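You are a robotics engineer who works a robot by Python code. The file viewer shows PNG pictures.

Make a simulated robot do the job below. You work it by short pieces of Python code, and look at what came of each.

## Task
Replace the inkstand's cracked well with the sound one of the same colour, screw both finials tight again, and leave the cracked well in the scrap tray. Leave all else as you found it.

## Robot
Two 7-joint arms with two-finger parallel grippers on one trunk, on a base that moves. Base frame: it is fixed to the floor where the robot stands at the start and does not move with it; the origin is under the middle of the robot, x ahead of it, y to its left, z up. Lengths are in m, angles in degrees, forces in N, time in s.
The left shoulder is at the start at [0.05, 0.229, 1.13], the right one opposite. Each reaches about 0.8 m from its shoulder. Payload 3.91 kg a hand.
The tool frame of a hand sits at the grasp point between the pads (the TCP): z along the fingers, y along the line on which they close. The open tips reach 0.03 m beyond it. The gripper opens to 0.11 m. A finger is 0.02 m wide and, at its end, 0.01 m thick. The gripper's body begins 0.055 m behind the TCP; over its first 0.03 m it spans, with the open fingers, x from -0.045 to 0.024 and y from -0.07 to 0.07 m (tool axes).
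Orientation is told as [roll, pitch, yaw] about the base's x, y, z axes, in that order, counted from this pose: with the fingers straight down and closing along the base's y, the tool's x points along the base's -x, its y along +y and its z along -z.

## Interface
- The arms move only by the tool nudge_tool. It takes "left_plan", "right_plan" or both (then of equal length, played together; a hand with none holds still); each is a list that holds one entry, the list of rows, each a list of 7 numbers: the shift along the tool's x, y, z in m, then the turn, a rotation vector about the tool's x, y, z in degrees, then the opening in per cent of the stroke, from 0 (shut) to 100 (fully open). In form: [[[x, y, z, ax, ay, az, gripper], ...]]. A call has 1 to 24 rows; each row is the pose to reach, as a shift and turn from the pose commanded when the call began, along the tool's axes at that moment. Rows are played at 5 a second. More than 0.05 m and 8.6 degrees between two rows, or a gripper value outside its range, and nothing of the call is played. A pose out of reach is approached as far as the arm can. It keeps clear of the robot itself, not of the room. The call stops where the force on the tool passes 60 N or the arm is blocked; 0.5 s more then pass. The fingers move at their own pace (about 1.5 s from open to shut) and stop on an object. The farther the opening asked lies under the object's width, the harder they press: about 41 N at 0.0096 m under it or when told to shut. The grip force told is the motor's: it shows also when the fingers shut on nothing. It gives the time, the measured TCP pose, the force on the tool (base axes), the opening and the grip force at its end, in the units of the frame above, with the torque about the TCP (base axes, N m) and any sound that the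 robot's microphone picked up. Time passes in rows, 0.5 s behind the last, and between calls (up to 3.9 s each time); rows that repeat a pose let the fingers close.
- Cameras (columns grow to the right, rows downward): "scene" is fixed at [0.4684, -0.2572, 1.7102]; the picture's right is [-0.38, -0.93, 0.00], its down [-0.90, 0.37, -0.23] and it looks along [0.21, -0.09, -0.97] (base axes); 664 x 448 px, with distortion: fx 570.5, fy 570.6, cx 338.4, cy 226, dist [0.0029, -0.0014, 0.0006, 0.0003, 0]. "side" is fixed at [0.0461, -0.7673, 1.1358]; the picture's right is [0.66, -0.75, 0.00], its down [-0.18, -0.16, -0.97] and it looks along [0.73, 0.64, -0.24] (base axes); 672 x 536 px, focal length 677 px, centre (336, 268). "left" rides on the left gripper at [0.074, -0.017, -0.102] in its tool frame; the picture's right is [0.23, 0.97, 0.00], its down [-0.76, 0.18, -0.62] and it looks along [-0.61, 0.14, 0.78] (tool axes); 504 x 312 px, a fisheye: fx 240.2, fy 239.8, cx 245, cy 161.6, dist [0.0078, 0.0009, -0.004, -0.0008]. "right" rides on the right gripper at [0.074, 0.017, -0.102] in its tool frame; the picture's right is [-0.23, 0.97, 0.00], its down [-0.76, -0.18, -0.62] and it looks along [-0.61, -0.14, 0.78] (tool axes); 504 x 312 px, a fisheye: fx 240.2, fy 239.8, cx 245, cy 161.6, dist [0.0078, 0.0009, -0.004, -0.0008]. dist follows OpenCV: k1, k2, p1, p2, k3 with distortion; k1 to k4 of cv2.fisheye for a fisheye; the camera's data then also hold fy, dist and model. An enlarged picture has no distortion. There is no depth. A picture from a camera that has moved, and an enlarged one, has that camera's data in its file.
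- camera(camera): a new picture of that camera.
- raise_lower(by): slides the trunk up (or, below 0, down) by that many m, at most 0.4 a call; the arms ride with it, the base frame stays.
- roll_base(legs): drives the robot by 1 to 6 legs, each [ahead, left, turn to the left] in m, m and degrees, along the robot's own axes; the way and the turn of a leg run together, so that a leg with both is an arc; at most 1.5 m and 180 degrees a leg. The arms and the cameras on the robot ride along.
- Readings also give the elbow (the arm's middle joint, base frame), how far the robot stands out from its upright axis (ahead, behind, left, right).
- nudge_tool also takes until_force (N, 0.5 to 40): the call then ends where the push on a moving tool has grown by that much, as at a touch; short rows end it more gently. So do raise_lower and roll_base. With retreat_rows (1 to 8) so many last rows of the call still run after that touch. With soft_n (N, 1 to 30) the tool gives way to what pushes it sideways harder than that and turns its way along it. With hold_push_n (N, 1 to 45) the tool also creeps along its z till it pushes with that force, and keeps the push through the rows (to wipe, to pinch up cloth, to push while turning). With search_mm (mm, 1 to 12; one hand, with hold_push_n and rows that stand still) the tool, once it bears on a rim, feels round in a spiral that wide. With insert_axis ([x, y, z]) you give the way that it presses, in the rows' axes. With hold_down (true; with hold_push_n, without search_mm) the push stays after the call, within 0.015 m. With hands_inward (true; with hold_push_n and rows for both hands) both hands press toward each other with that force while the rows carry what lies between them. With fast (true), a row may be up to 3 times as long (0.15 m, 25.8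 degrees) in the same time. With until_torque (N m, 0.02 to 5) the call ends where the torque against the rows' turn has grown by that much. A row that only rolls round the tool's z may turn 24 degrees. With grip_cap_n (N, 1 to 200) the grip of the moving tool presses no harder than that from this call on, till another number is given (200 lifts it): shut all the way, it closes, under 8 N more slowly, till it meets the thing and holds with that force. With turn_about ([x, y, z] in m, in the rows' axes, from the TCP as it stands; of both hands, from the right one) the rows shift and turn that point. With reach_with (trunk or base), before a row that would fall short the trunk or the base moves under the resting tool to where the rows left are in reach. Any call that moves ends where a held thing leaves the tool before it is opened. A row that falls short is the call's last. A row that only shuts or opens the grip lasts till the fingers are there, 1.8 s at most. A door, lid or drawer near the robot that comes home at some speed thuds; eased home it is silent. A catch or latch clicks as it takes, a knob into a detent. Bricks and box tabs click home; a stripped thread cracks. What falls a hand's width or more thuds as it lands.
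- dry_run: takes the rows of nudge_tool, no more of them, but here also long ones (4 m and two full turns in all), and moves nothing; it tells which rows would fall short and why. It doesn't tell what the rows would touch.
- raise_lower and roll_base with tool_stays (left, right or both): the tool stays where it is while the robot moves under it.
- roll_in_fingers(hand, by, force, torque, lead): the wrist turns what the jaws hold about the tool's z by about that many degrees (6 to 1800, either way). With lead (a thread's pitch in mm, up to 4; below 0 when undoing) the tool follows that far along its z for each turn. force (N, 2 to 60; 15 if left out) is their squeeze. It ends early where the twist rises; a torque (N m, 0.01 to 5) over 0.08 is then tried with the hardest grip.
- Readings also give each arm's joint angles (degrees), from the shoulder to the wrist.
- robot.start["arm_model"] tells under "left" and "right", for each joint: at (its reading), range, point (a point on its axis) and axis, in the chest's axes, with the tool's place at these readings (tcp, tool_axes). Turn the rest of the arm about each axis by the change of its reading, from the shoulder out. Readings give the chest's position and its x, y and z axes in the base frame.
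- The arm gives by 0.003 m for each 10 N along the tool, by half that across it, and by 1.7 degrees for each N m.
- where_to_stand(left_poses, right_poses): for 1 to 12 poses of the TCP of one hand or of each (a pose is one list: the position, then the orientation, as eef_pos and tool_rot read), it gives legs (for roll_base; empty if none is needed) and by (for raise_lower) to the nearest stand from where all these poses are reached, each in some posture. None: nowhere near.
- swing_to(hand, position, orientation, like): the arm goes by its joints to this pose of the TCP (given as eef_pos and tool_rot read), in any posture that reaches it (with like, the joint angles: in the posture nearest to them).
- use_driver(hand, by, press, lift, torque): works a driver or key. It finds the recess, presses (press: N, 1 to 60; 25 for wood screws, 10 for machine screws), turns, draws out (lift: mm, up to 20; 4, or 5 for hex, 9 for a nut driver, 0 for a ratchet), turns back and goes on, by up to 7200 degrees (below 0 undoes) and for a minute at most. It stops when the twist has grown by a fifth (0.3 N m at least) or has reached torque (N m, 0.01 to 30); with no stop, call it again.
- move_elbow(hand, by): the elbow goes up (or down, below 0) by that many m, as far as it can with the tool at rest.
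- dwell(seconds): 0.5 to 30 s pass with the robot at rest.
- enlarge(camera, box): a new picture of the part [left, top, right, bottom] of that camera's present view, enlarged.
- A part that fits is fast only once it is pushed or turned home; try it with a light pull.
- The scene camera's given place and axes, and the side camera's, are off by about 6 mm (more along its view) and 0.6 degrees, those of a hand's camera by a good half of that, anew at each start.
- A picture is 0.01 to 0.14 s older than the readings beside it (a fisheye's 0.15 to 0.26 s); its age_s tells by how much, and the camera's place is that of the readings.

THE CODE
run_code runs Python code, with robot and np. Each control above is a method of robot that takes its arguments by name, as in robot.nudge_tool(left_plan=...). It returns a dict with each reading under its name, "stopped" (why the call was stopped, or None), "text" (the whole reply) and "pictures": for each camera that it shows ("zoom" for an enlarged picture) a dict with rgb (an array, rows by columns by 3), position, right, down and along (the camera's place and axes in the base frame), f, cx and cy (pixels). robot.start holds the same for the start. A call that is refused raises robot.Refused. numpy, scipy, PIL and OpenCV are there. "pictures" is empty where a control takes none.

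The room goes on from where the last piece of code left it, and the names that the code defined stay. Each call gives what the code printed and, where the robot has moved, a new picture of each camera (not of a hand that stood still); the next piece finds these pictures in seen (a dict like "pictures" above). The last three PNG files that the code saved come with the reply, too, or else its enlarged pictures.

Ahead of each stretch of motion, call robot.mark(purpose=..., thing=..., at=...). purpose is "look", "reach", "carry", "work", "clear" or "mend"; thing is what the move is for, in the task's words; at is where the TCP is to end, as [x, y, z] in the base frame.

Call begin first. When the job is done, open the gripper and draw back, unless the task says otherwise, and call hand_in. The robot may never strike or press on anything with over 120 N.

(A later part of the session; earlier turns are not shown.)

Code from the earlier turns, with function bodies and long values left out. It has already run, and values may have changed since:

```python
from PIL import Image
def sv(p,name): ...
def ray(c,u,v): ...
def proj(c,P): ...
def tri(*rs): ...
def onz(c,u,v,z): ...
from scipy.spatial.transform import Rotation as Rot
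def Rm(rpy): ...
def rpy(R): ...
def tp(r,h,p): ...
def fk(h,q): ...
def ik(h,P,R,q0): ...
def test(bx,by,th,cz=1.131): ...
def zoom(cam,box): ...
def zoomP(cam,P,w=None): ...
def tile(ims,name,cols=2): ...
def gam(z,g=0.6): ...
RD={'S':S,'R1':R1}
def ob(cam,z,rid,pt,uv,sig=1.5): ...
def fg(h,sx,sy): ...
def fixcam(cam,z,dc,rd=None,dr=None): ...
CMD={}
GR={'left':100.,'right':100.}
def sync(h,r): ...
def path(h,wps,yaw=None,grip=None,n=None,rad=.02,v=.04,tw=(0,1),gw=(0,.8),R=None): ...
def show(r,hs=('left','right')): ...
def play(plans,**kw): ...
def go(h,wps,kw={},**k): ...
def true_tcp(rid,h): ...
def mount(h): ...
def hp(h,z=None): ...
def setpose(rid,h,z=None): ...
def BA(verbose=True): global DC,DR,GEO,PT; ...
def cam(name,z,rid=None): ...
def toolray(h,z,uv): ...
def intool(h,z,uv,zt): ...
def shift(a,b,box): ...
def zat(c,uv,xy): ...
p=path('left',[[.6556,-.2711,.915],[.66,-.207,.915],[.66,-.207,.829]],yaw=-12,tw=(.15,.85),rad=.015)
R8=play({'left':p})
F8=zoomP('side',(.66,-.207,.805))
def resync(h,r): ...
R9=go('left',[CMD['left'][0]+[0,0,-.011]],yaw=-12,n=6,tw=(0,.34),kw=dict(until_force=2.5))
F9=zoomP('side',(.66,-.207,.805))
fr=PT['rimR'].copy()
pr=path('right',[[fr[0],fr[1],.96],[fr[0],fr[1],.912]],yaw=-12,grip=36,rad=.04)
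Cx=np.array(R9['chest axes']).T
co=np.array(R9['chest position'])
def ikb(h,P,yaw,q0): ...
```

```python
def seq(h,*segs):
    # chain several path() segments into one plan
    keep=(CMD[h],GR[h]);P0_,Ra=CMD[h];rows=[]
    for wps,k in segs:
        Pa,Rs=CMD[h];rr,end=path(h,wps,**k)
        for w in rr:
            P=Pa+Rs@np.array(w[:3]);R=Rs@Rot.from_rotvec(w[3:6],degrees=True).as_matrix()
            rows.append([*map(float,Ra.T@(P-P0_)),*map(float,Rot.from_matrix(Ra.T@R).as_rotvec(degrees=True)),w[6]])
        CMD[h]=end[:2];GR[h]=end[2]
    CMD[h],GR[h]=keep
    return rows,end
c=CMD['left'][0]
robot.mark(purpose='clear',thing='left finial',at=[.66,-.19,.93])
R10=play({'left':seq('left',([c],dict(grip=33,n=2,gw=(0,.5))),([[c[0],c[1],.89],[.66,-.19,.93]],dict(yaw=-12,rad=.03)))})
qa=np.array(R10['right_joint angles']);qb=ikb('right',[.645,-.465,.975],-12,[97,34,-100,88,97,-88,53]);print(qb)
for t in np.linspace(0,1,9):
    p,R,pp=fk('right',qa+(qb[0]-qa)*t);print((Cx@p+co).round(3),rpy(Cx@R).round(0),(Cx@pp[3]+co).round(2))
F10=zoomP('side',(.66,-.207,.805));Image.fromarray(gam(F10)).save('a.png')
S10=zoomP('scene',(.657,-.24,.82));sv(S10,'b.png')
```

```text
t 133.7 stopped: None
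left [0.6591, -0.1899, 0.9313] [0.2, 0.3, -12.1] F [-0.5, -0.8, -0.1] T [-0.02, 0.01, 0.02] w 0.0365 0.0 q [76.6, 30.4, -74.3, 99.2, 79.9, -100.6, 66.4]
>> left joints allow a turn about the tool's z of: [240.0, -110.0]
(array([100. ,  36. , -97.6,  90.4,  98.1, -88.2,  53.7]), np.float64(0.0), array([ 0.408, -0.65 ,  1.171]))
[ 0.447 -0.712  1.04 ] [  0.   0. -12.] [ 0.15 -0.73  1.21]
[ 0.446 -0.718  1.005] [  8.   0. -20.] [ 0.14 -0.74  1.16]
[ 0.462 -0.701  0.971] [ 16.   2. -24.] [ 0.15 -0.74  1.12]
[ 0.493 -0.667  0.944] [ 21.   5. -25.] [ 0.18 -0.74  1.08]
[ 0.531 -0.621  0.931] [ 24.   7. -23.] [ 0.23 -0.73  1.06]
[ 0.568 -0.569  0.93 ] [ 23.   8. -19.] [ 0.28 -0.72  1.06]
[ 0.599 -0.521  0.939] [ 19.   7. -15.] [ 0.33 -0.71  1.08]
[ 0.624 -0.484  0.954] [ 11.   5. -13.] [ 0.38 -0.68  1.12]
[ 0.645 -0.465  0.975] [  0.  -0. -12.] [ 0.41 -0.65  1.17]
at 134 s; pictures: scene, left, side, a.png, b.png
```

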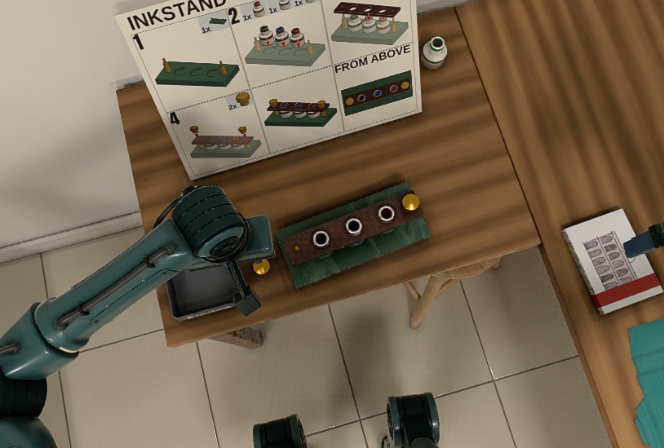

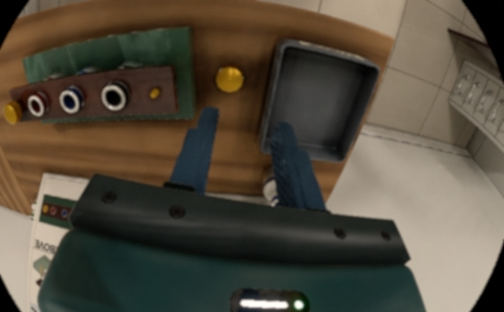

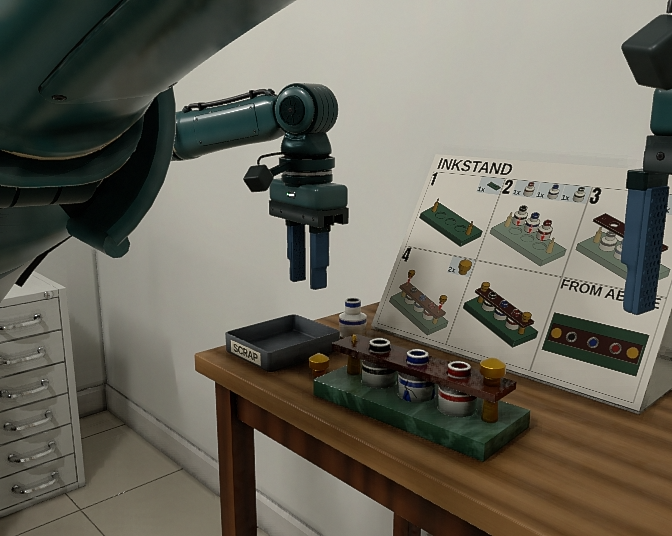

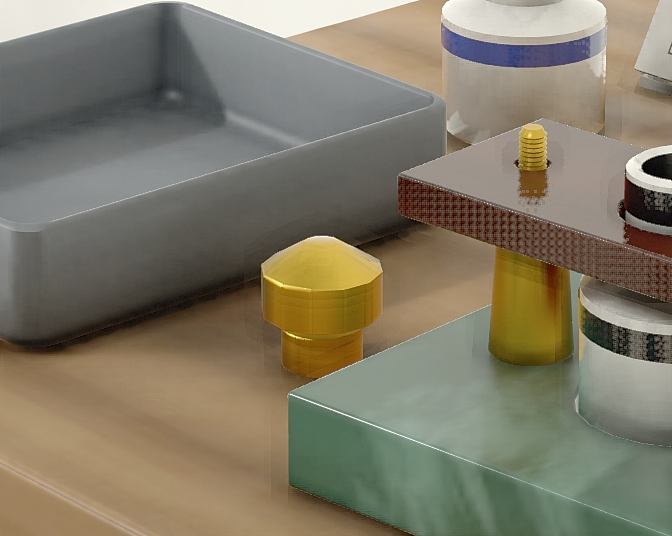

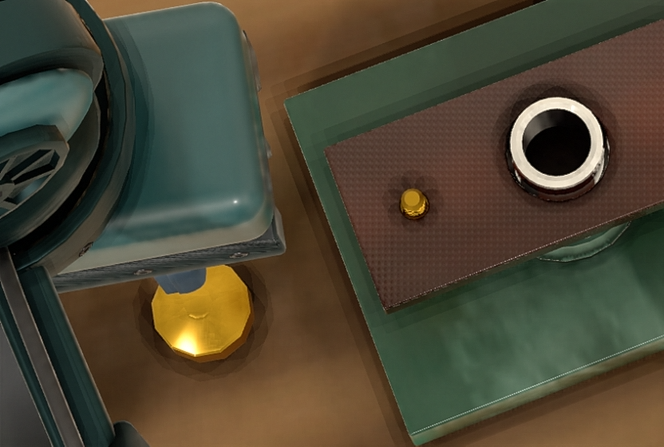

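```python
RD['R10']=R10;setpose('R10','right');setpose('R10','left')
HR0a=zoom('right',[105,120,189,172]);HR0b=zoom('right',[300,85,384,137]);HR0c=zoom('right',[385,45,504,150])
robot.mark(purpose='reach',thing='right finial',at=[fr[0],fr[1],.884])
R11=robot.swing_to(hand='right',position=[.648,-.463,.995],orientation=[0,0,-12],like=[100,36,-97,90,98,-90,53]);show(R11,['right']);print(R11['right_elbow'])
CMD['right']=(np.array([.648,-.463,.995]),Rm([0,0,-12]))
if not R11['stopped']:
    R12=play({'right':seq('right',([[fr[0],fr[1],.95],[fr[0],fr[1],.909]],dict(grip=34,n=6,gw=(0,1))),([[fr[0],fr[1],.908]],dict(n=2)))})
    RD['R12']=R12;setpose('R12','right')
    F12=zoomP('side',(fr[0],fr[1],.872));H12=zoom('right',[185,60,305,170])
    tile([gam(HR0a),gam(HR0b),gam(HR0c)],'a.png',3);Image.fromarray(gam(F12)).save('b.png');Image.fromarray(gam(H12)).save('c.png')
```

```text
R10 right [ 0.4485 -0.7136  1.0406] [ -0.0189  -0.0509 -12.0546]
R10 left [ 0.6589 -0.1881  0.9309] [  0.1385   0.0801 -12.1238]
t 137.4 stopped: None
right [0.6481, -0.4627, 0.9949] [-0.2, 0.1, -11.9] F [0.1, -0.3, -0.4] T [0.0, 0.0, 0.0] w 0.11 0.0 q [98.9, 35.3, -92.7, 89.0, 97.3, -92.8, 53.6]
[0.4122, -0.6469, 1.1715]
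t 139.1 stopped: None
right [0.6526, -0.4596, 0.9079] [-0.3, -0.2, -12.0] F [0.4, -0.8, 1.0] T [0.02, 0.02, -0.03] w 0.0369 0.0 q [90.8, 34.4, -96.7, 88.8, 90.5, -83.8, 54.2]
>> right joints allow a turn about the tool's z of: [110.0, -220.0]
R12 right [ 0.6535 -0.4596  0.9069] [ -0.2295  -0.2356 -11.882 ]
at 139 s; pictures: scene, right, side, a.png, b.png, c.png
```

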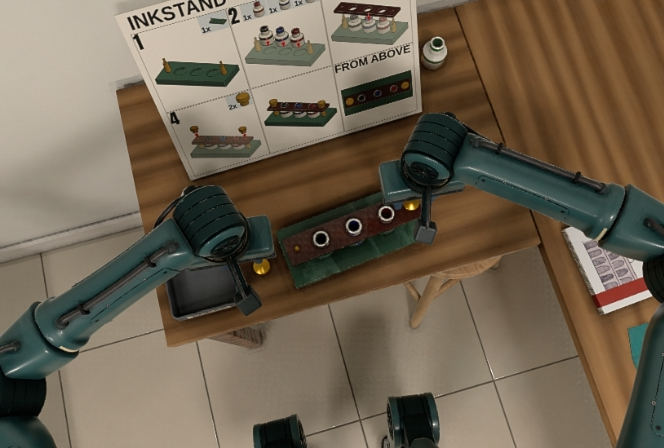

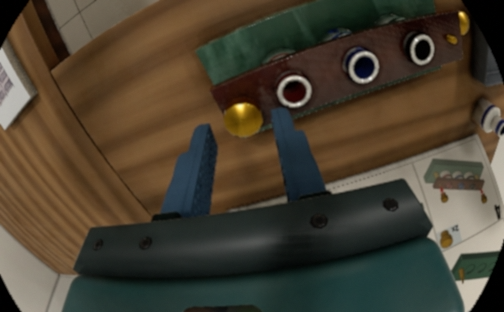

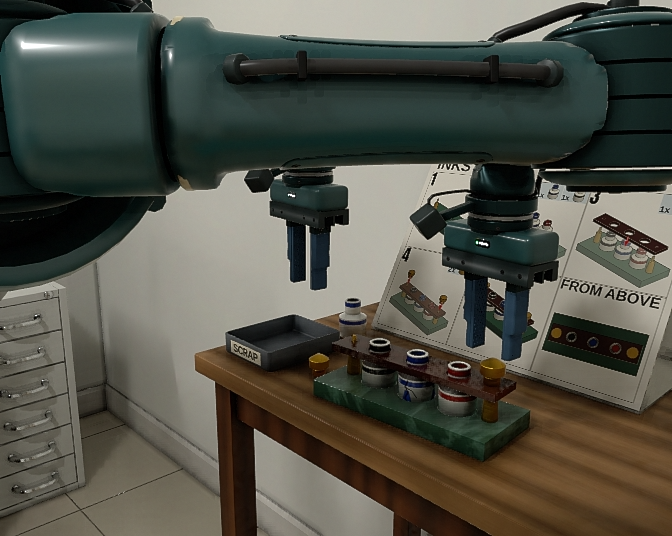

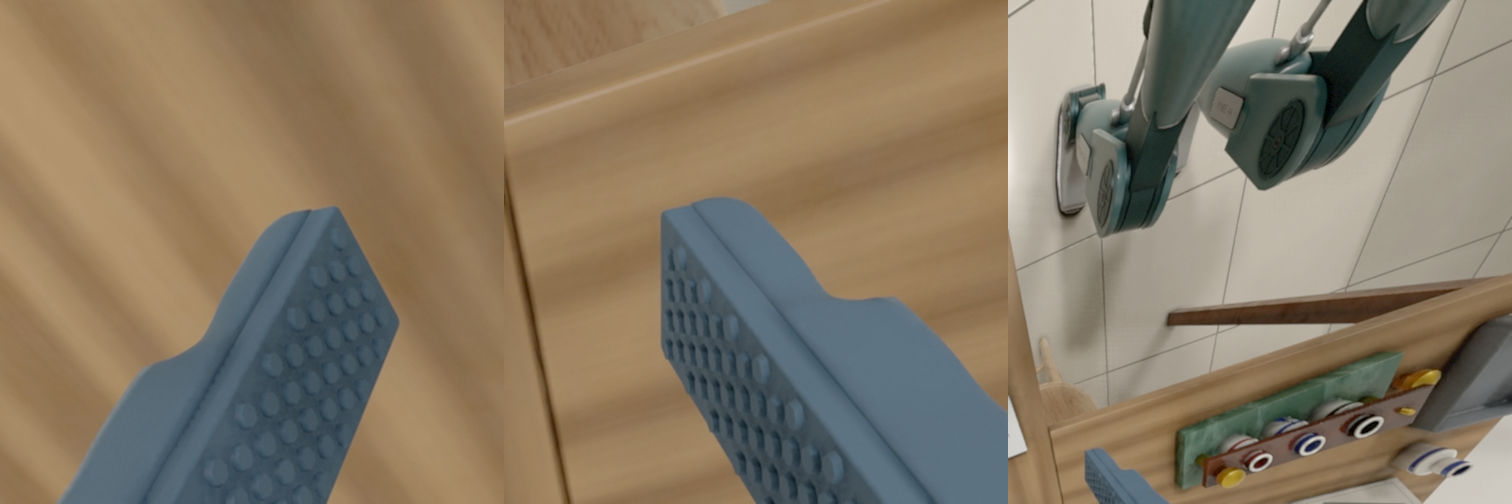

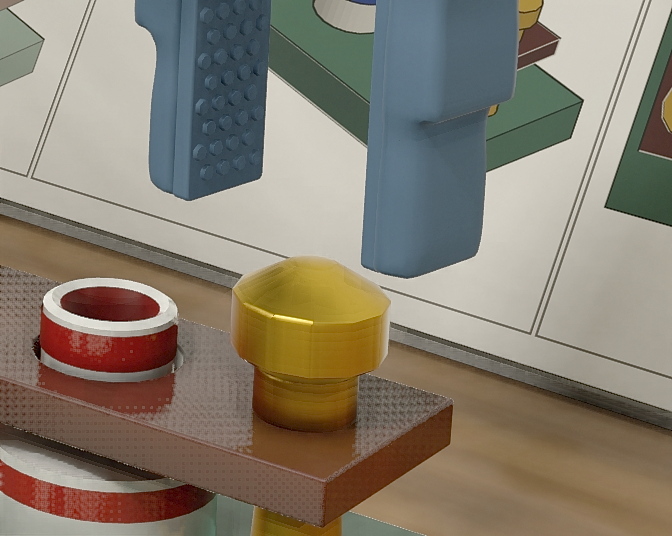

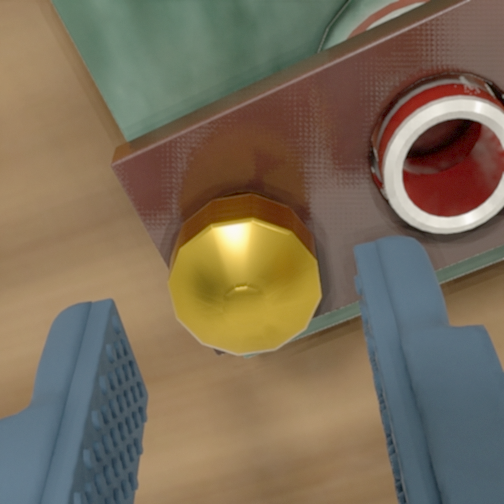

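```python
ob('right',HR0a,'R10',fg('right',1,-1),(337,206),2);ob('right',HR0a,'R10',fg('right',-1,-1),(400,322),2)
ob('right',HR0b,'R10',fg('right',1,1),(157,213),2);ob('right',HR0b,'R10',fg('right',-1,1),(157,352),2)
for k,uv in dict(red=(251,461.5),blue=(303.5,445),black=(360,427),rimR=(222,479)).items(): ob('right',HR0c,'R10',k,uv,1.2)
ob('side',F12,'R12',fg('right',1,1),(187,202),2);ob('side',F12,'R12',fg('right',-1,1),(262,178),2);ob('side',F12,'R12',fg('right',1,-1),(361,264),2.5)
ob('side',F12,'R12','rimR',(311,296),1.5);ob('side',F12,'R12','red',(109,304),1.5)
ob('right',H12,'R12',fg('right',1,-1),(114,299),2);ob('right',H12,'R12',fg('right',-1,-1),(148,397),2);ob('right',H12,'R12',fg('right',1,1),(353,246),2)
ob('right',H12,'R12','rimR',(245,285.5),1.5);ob('right',H12,'R12','plNR',(112,163),2)
BA();d=PT['rimR']-true_tcp('R12','right');print(d,true_tcp('R12','right')-CMD['right'][0])
```

```text
cost 44.5 geo [-0.0002  0.0009 -0.    ]
side [ 3.3098  1.3547 -3.4838] [-0.1402 -0.0166 -0.1844]
scene [ 2.8872 -0.2334 -3.9336] [ 0.6285  0.1602 -0.4068]
left [-0.6217 -0.1894 -4.9531] [ 0.2019 -0.0614 -0.0167]
right [ 0.1152 -2.4337 -0.3773] [0.0921 0.3935 0.137 ]
bFL [ 0.705  -0.2483  0.8002] +- [1.2 1.1 1.1]
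bFR [ 0.7043 -0.4835  0.8002] +- [1.2 0.9 1.1]
bNL [ 0.6064 -0.2471  0.8002] +- [1.  1.  1.1]
bNR [ 0.6034 -0.482   0.8002] +- [1.  0.8 1.1]
black [ 0.6551 -0.3104  0.8514] +- [0.9 0.8 1. ]
blue [ 0.6547 -0.3652  0.8514] +- [0.9 0.8 0.9]
plFR [ 0.6763 -0.4773  0.8416] +- [1.1 0.8 1. ]
plNL [ 0.6332 -0.2534  0.8415] +- [0.9 0.9 1. ]
plNR [ 0.6307 -0.4764  0.8415] +- [0.9 0.8 1. ]
red [ 0.6543 -0.4203  0.8513] +- [0.9 0.8 0.9]
rimL [ 0.6556 -0.2704  0.8637] +- [0.9 0.8 1. ]
rimR [ 0.6541 -0.4603  0.8636] +- [0.9 0.8 0.9]
res side S red [-0.3  2.1]
res scene S plNR [ 0.4 -3. ]
res scene S rimR [-0.6  1.6]
res side R2 rimL [-0.3  2.6]
res left R3 ('fg', 'left', -1, 1) [ 0.7 -3.2]
res left R3 rimL [-0.1  2.9]
res left R3 plNL [-0.3 -3.7]
res right R12 rimR [-0.4  3.3]
('R1', 'left') [-0.6  0.2 -0.5] [-0.01  0.03 -0.04]
('R1', 'right') [ 1.2 -0.8 -0.5] [-0.  0.  0.]
('R10', 'right') [0.  1.8 1.1] [ 0.05 -0.02  0.03]
('R12', 'right') [-0.4 -0.1  0.9] [-0.02  0.01 -0.01]
('R2', 'left') [ 0.6 -1.3 -1.1] [-0. -0.  0.]
('R3', 'left') [ 0.1 -0.8  0.2] [-0.01  0.01  0.02]
('S', 'left') [ 0.3 -0.4 -1.1] [-0.03  0.    0.01]
('S', 'right') [-1.2  2.9  1. ] [-0.01  0.01 -0.01]
[ 0.001  -0.0007 -0.0441] [-0.0008  0.0003 -0.0002]
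at 139 s; pictures: none, as the robot has not moved
```

```python
t=CMD['right'][0]+[.0008,-.0007,-.0238]
R13=play({'right':seq('right',([t],dict(n=4,grip=31,yaw=-12)),([t],dict(n=3,grip=20,gw=(0,.6))))})
print(R13.get('right_mean force'),hp('right')[0])
F13=zoomP('side',(fr[0],fr[1],.86));H13=zoom('right',[190,95,305,190])
Image.fromarray(gam(F13)).save('b.png');Image.fromarray(gam(H13)).save('c.png')
```

```text
t 141.2 stopped: None
right [0.6547, -0.4605, 0.8842] [0.2, -0.3, -12.0] F [-0.3, 0.2, 0.2] T [0.0, -0.01, 0.03] w 0.0256 14.7 q [88.1, 34.2, -97.2, 87.7, 88.7, -81.3, 53.5]
>> right joints allow a turn about the tool's z of: [120.0, -220.0]
[0.45, -0.01, -0.21] [ 0.6545 -0.4621  0.8831]
at 141 s; pictures: scene, right, side, b.png, c.png
```

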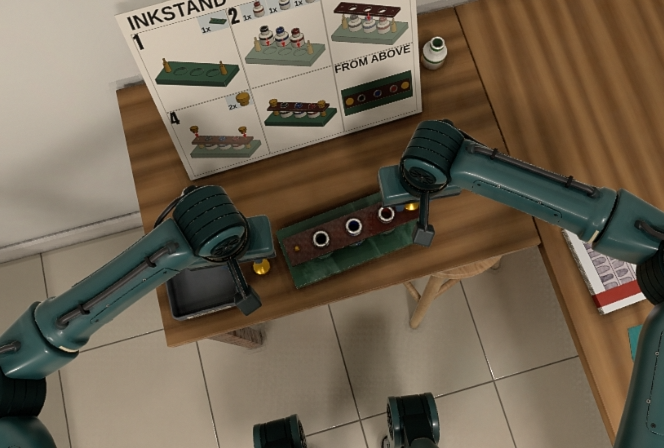

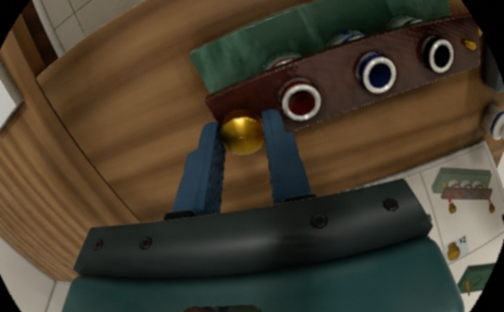

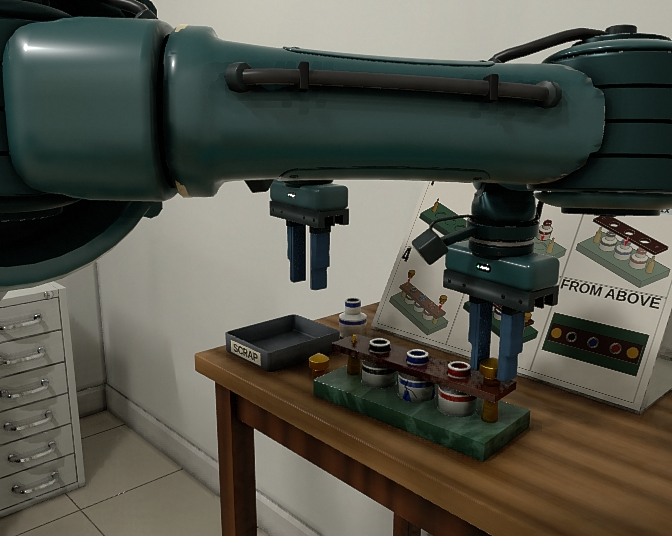

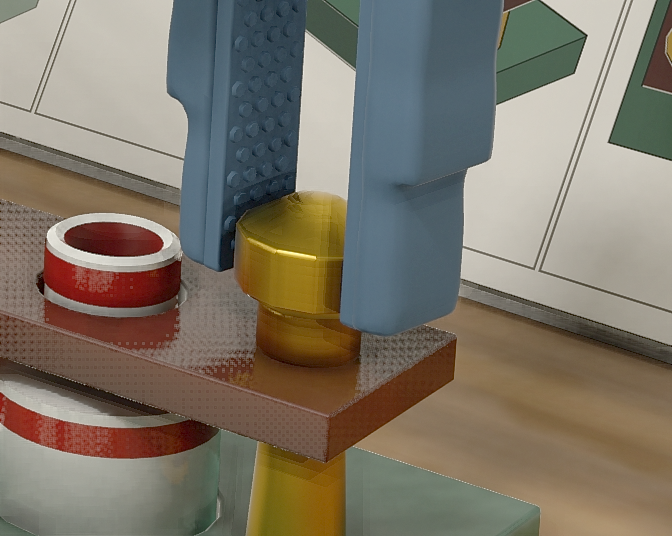

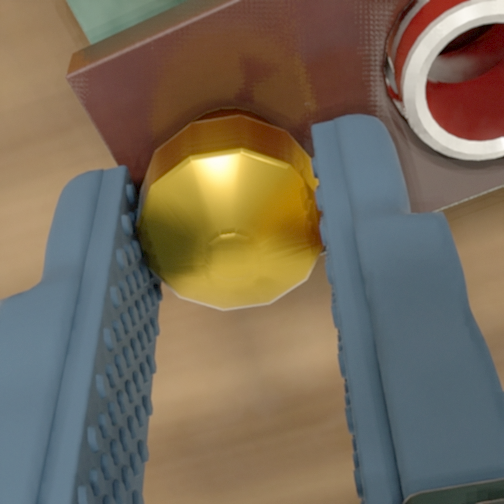

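```python
robot.mark(purpose='work',thing='right finial',at=[.6545,-.461,.892])
R14=robot.roll_in_fingers(hand='right',by=-1800,force=20,torque=0.6,lead=-1.0)
show(R14,['right']);print(hp('right')[0],R14['right_elbow'])
F14=zoomP('side',(fr[0],fr[1],.86));H14=zoom('right',[190,95,305,190])
tile([gam(F13),gam(F14)],'a.png');tile([gam(H13),gam(H14)],'b.png');print(shift(F13,F14,(280,390,470,480)))
```

```text
t 213.1 stopped: None
right [0.6557, -0.46, 0.8884] [0.3, -0.7, -172.6] F [0.7, 0.3, 0.1] T [0.02, 0.01, -0.01] w 0.0403 0.0 q [68.8, 31.2, -68.1, 86.8, 71.3, -99.8, -149.0]
>> fingers rolled: -1100.0 | strokes: 7
[ 0.6549 -0.461   0.8883] [0.4114, -0.6283, 1.0369]
(0, 0, 0.978)
at 213 s; pictures: scene, right, side, a.png, b.png
```

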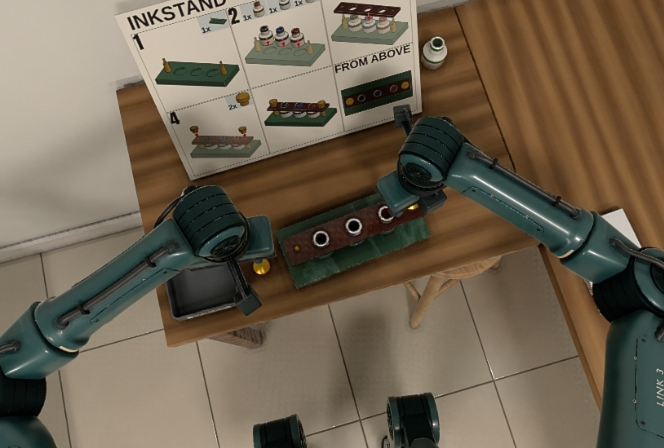

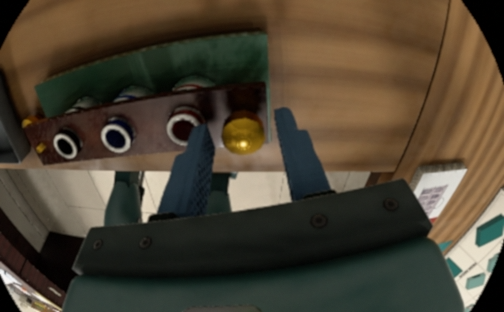

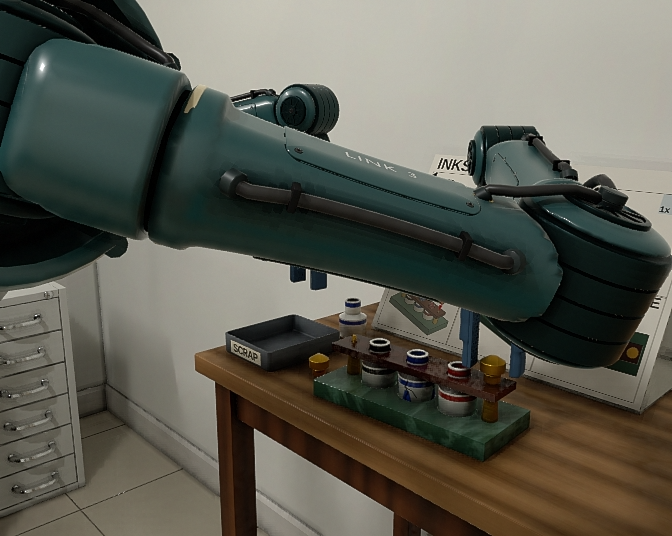

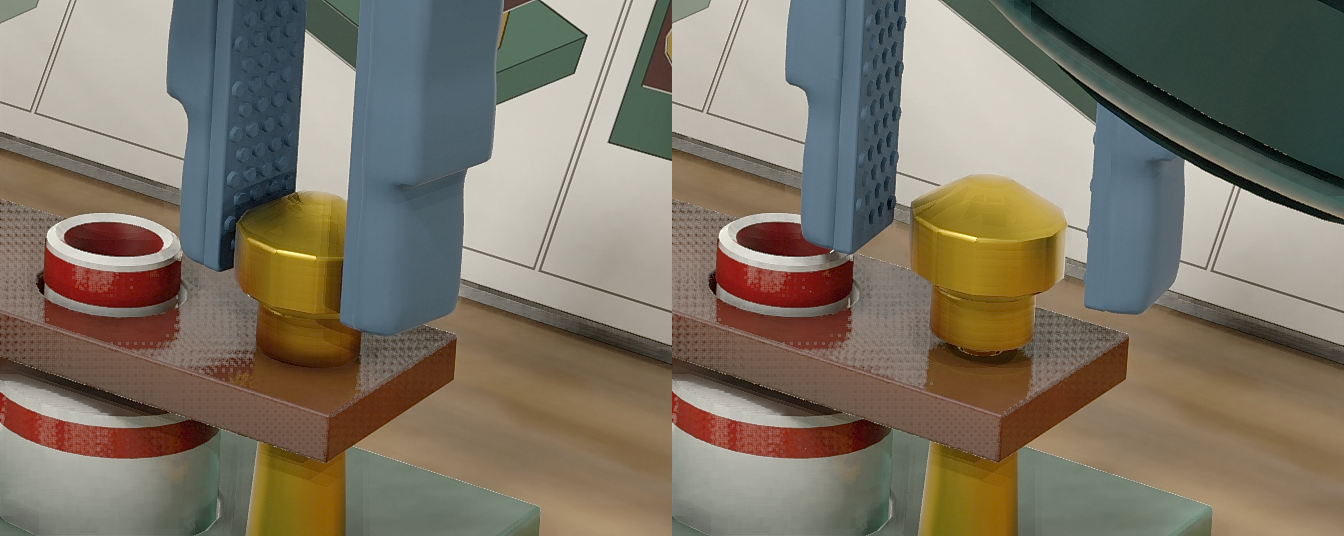

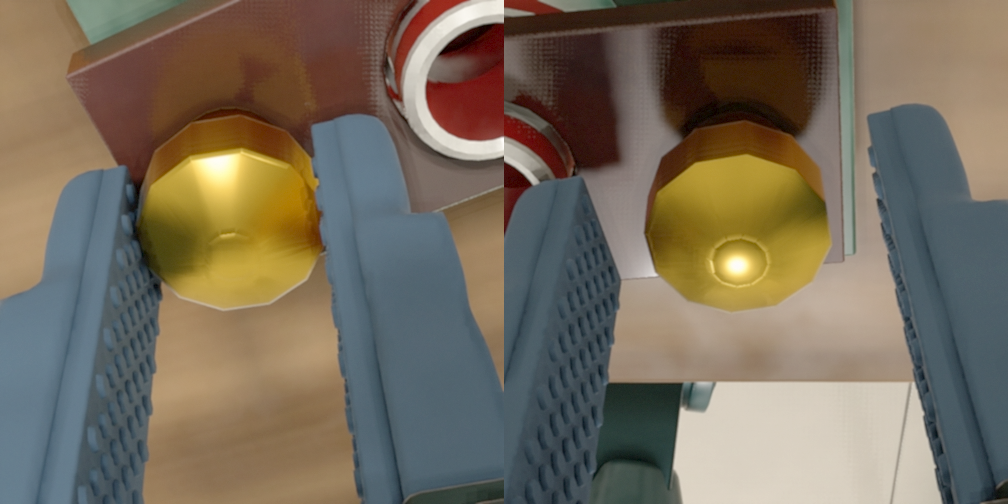

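```python
R15=robot.roll_in_fingers(hand='right',by=-900,force=15,lead=-1.0)
show(R15,['right']);print(hp('right')[0],R15['right_elbow'])
F15=zoomP('side',(fr[0],fr[1],.86));H15=zoom('right',[190,95,305,190])
tile([gam(F14),gam(F15)],'a.png');tile([gam(H14),gam(H15)],'b.png');print(shift(F13,F15,(280,390,470,480)))
```

```text
t 242.7 stopped: it has come off its thread and is still held
right [0.6546, -0.46, 0.8951] [1.0, -0.7, -172.4] F [0.9, -0.7, -1.1] T [0.01, -0.03, 0.0] w 0.0257 12.6 q [69.2, 31.3, -67.9, 87.6, 71.2, -100.6, -148.6]
>> fingers rolled: -360.0 | strokes: 3 | stopped: it has come off its thread and is still held
[ 0.6542 -0.46    0.8921] [0.4122, -0.6316, 1.0392]
(0, 0, 0.975)
at 243 s; pictures: scene, right, side, a.png, b.png
```

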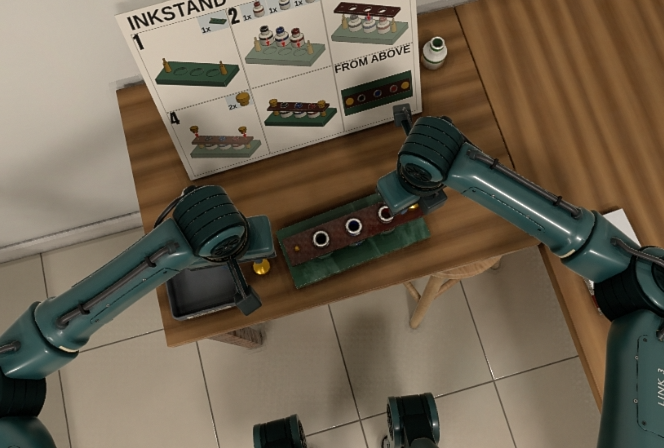

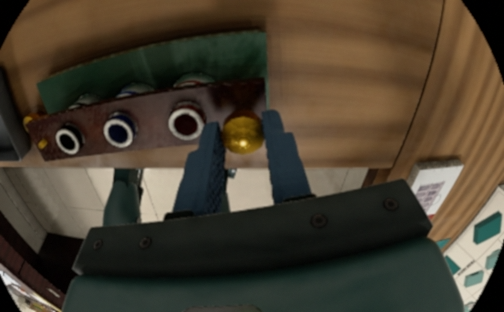

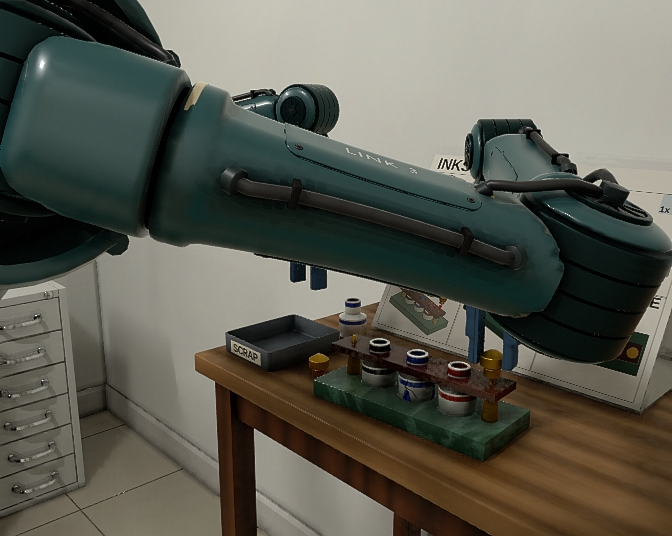

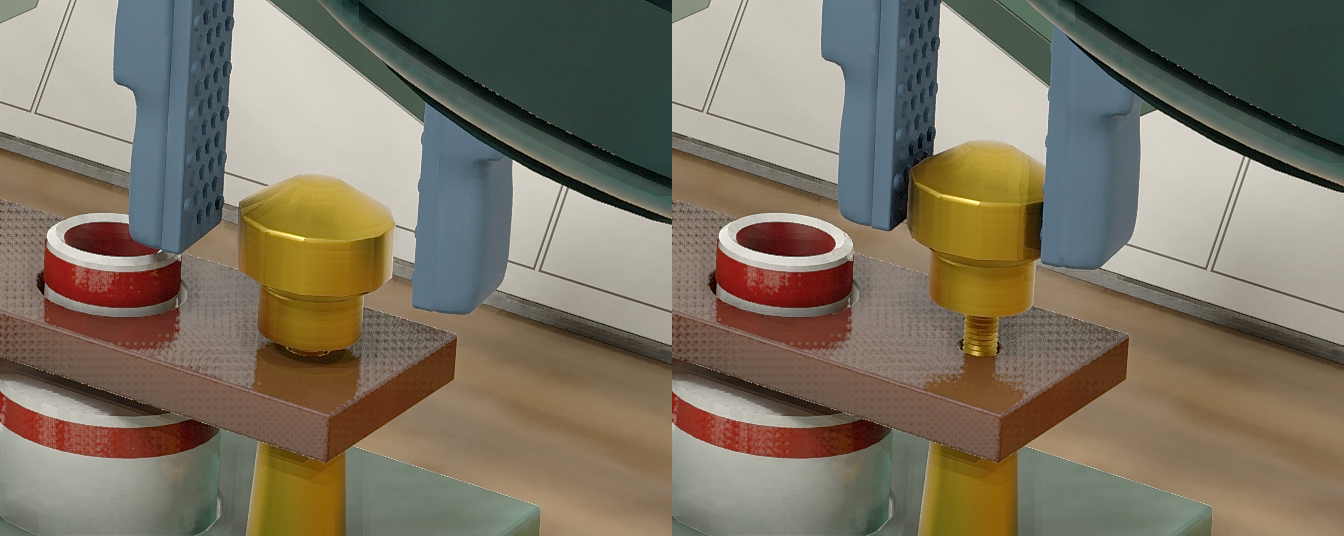

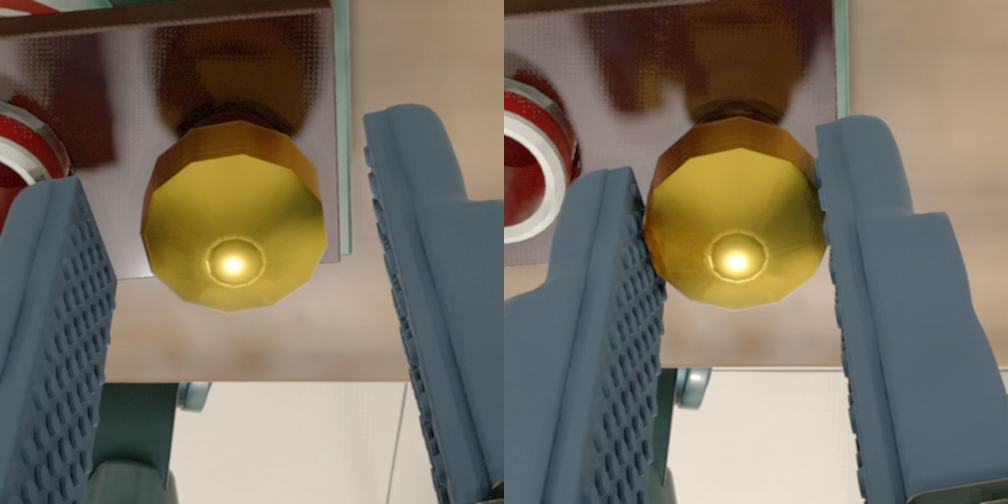

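```python
resync('right',R15);GR['right']=20.
c=CMD['right'][0]
robot.mark(purpose='carry',thing='right finial',at=[.655,-.535,.822])
R16=go('right',[[c[0],c[1],.915],[.655,-.535,.915],[.655,-.535,.828]],yaw=90,tw=(.15,.95),rad=.015);print(hp('right')[0],R16['right_elbow'])
R17=go('right',[CMD['right'][0]+[0,0,-.011]],n=4,kw=dict(until_force=2.5));resync('right',R17)
F17=zoomP('side',(.655,-.535,.805));Image.fromarray(gam(F17)).save('a.png')
```

```text
sync right [ 0.6544 -0.46    0.8936] [   0.9333   -0.6357 -172.3562]
t 246.7 stopped: None
right [0.6548, -0.5339, 0.8275] [0.0, -0.1, 89.9] F [0.2, 0.1, -0.8] T [0.01, 0.03, -0.01] w 0.0257 12.0 q [58.1, 36.3, -59.9, 81.7, 63.5, -95.2, -64.6]
>> right joints allow a turn about the tool's z of: [250.0, -110.0]
[ 0.6545 -0.535   0.8282] [0.3754, -0.6455, 0.9977]
t 248.1 stopped: stopped in row 4 (right hand): the force on the tool changed by as much as was asked; the commanded pose now lies on the row's line, as far along as the tool got
right [0.655, -0.5347, 0.8214] [0.0, -0.1, 89.9] F [-0.5, -0.4, -0.2] T [0.0, 0.05, 0.02] w 0.0257 12.1 q [57.6, 36.1, -60.1, 81.2, 63.1, -94.4, -65.0]
>> right joints allow a turn about the tool's z of: [260.0, -110.0] | stopped in row 4 (right hand): the force on the tool changed by as much as was asked; the commanded pose now lies on the row's line, as far along as the tool got
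sync right [ 0.6549 -0.5347  0.821 ] [-0.0191 -0.0401 89.9108]
at 248 s; pictures: scene, right, side, a.png
```

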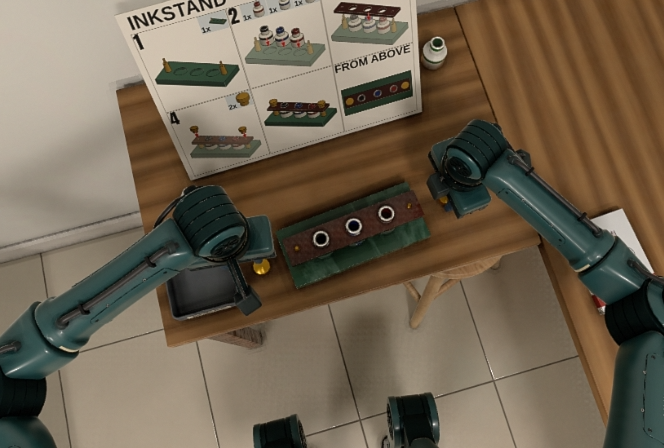

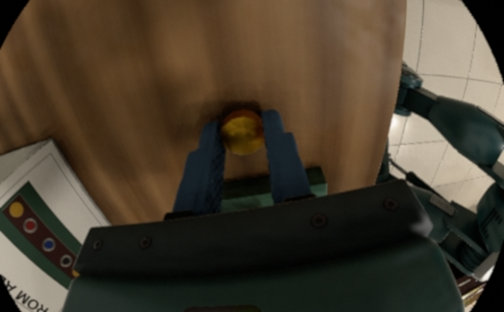

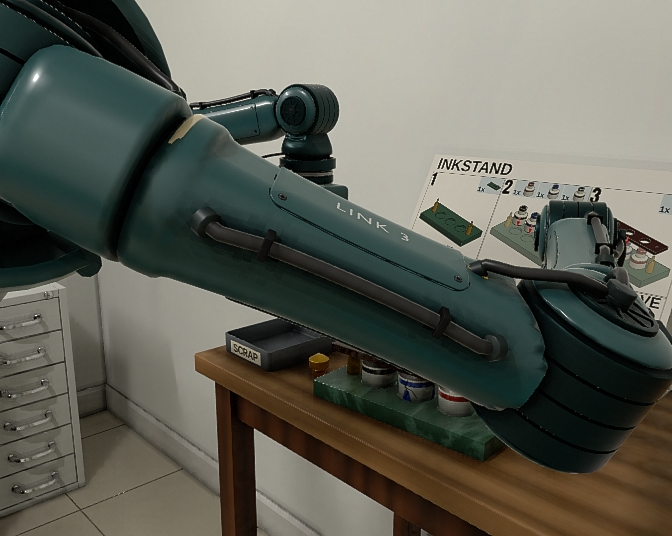

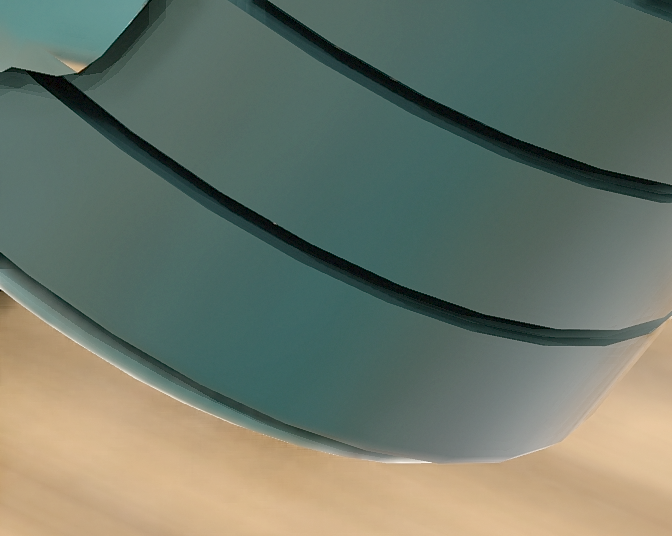

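```python
PARK_R=CMD['right'][0].copy();c=PARK_R
robot.mark(purpose='clear',thing='right finial',at=[.655,-.515,.925])
R18=play({'right':seq('right',([c],dict(grip=36,n=2,gw=(0,.5))),([[c[0],c[1],.89],[.655,-.515,.925]],dict(grip=56,rad=.03,gw=(.2,1))))})
Cx=np.array(R18['chest axes']).T;co=np.array(R18['chest position'])
qa=np.array(R18['right_joint angles']);qb=ikb('right',[.6546,-.3652,.925],89.55,[98,20,-108,86,98,-78,-38]);print(qb)
for t in np.linspace(0,1,7):
    p,R,pp=fk('right',qa+(qb[0]-qa)*t);print((Cx@p+co).round(3),rpy(Cx@R).round(0),(Cx@pp[3]+co).round(2))
S18L=zoomP('scene',(.65,-.29,.85));S18R=zoomP('scene',(.648,-.43,.85));S18P=zoomP('scene',(.655,-.52,.80))
sv(S18L,'a.png');sv(S18R,'b.png');sv(S18P,'c.png')
```

```text
t 250.1 stopped: None
right [0.6555, -0.5144, 0.926] [-0.1, -0.1, 89.9] F [-0.3, -0.3, 1.0] T [0.02, 0.0, -0.01] w 0.0616 0.0 q [68.5, 36.1, -59.6, 86.7, 71.0, -105.3, -58.8]
>> right joints allow a turn about the tool's z of: [230.0, -110.0]
(array([  99.7,   20.7, -105.8,   87.1,   99.8,  -78.3,  -37.6]), np.float64(0.0), array([ 0.458, -0.585,  1.173]))
[ 0.655 -0.515  0.926] [-0. -0. 90.] [ 0.4  -0.65  1.04]
[ 0.662 -0.475  0.93 ] [-1. -1. 92.] [ 0.41 -0.64  1.06]
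[ 0.664 -0.44   0.932] [-1. -2. 94.] [ 0.43 -0.63  1.08]
[ 0.664 -0.411  0.932] [-1. -2. 94.] [ 0.44 -0.62  1.1 ]
[ 0.661 -0.388  0.931] [-1. -2. 94.] [ 0.45 -0.61  1.12]
[ 0.657 -0.373  0.928] [-0. -1. 92.] [ 0.45 -0.6   1.15]
[ 0.655 -0.365  0.925] [-0.  0. 90.] [ 0.46 -0.58  1.17]
at 250 s; pictures: scene, right, side, a.png, b.png, c.png
```

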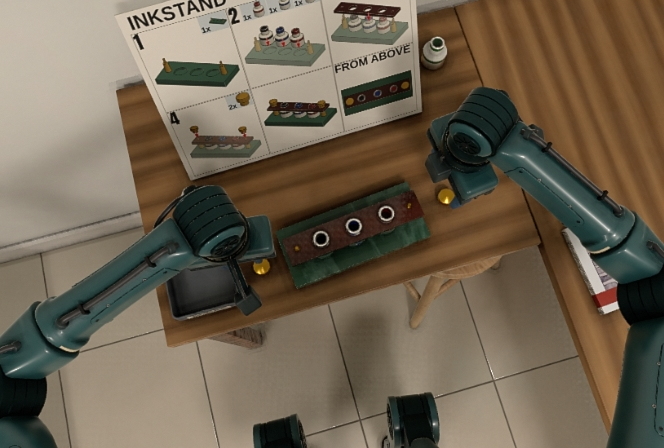

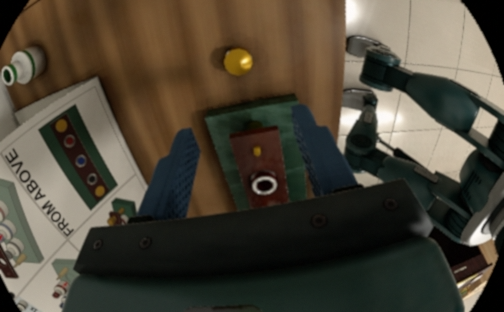

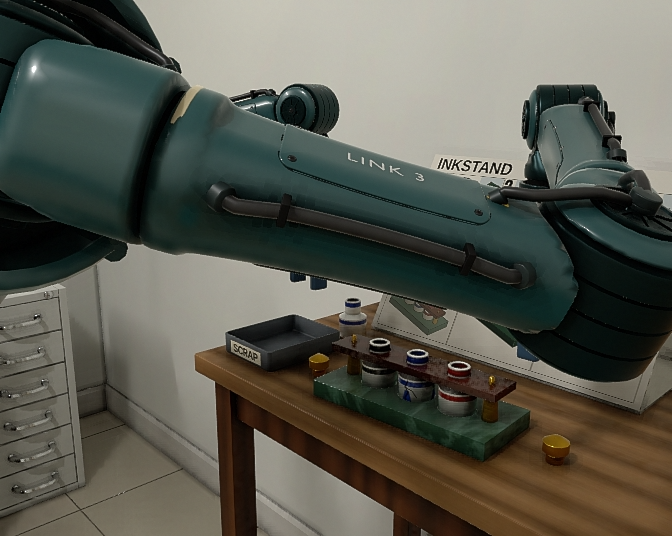

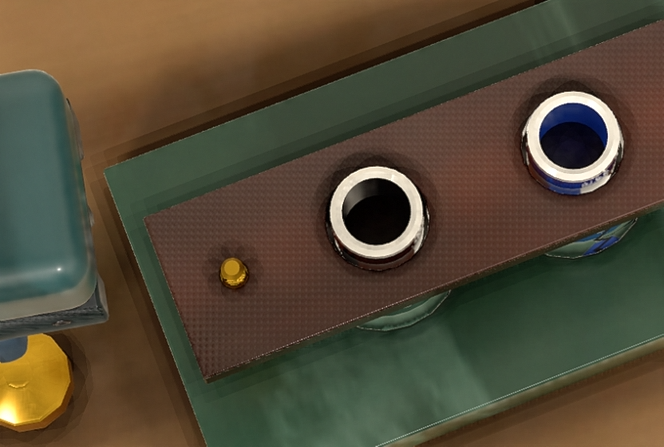

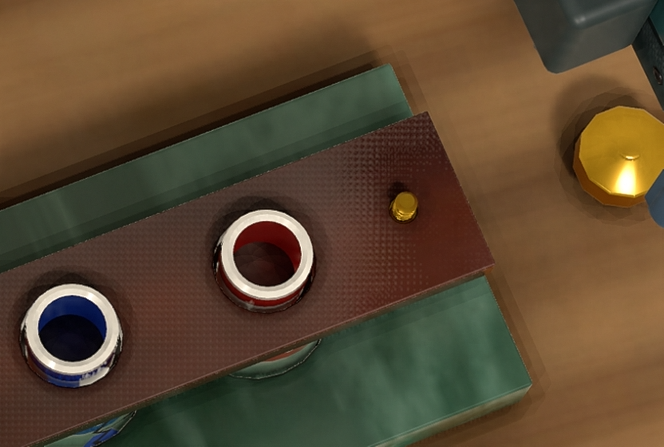

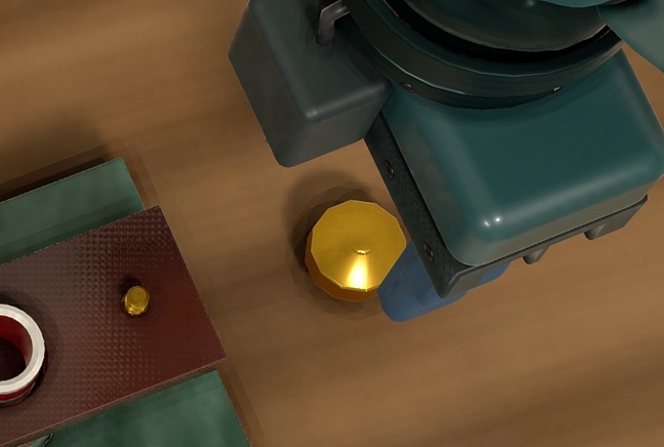

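```python
cL=cam('scene',S18L);cR=cam('scene',S18R);zp=PT['plNL'][2]
cor=np.array([onz(cL,145,216,zp),onz(cL,205,377,zp),onz(cR,428,111,zp),onz(cR,494,264,zp)]);print(cor)
ax=(cor[0]+cor[1]-cor[2]-cor[3])/2;pyaw=np.degrees(np.arctan2(ax[1],ax[0]));pc=cor.mean(0);print(pc,pyaw,np.linalg.norm(ax),np.linalg.norm(cor[0]-cor[1]))
STUD={'left':onz(cL,233,269,.8515),'right':onz(cR,405,202,.8515)};print(STUD)
robot.mark(purpose='reach',thing='top plate of the inkstand',at=[pc[0],pc[1],.859])
R19=robot.swing_to(hand='right',position=[pc[0],pc[1],.925],orientation=[0,0,pyaw],like=[100,21,-106,87,100,-78,-38]);show(R19,['right']);print(R19['right_elbow'])
CMD['right']=(np.array([pc[0],pc[1],.925]),Rm([0,0,pyaw]))
if not R19['stopped']:
    R20=play({'right':seq('right',([[pc[0],pc[1],.860]],dict(n=5)),([[pc[0],pc[1],.859]],dict(n=2)))})
    RD['R20']=R20;setpose('R20','right')
    F20=zoomP('side',(pc[0],pc[1],.845));H20=zoom('right',[160,40,335,190])
    Image.fromarray(gam(F20)).save('b.png');Image.fromarray(gam(H20)).save('c.png')
```

```text
[[ 0.679  -0.2543  0.8415]
 [ 0.6333 -0.2537  0.8415]
 [ 0.6772 -0.4778  0.8415]
 [ 0.6318 -0.4769  0.8415]]
[ 0.6553 -0.3657  0.8415] 89.5875478872802 0.22337017531463435 0.04574279220432402
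{'left': array([ 0.655 , -0.2705,  0.8515]), 'right': array([ 0.6541, -0.4596,  0.8515])}
t 252.1 stopped: None
right [0.6565, -0.3668, 0.9243] [-0.1, -0.2, 89.5] F [0.7, 0.5, -1.0] T [0.03, 0.01, 0.01] w 0.0616 0.0 q [99.8, 21.0, -105.7, 87.0, 100.0, -78.3, -37.9]
[0.4595, -0.5884, 1.1727]
t 253.7 stopped: None
right [0.6556, -0.3665, 0.8589] [0.1, -0.3, 89.7] F [-0.4, -0.4, -0.7] T [0.01, -0.03, -0.03] w 0.0616 0.1 q [92.4, 19.7, -108.7, 85.0, 94.0, -72.2, -37.5]
>> right joints allow a turn about the tool's z of: [210.0, -130.0]
R20 right [ 0.6559 -0.3657  0.859 ] [-0.0109 -0.2096 89.7029]
at 254 s; pictures: scene, right, side, b.png, c.png
```

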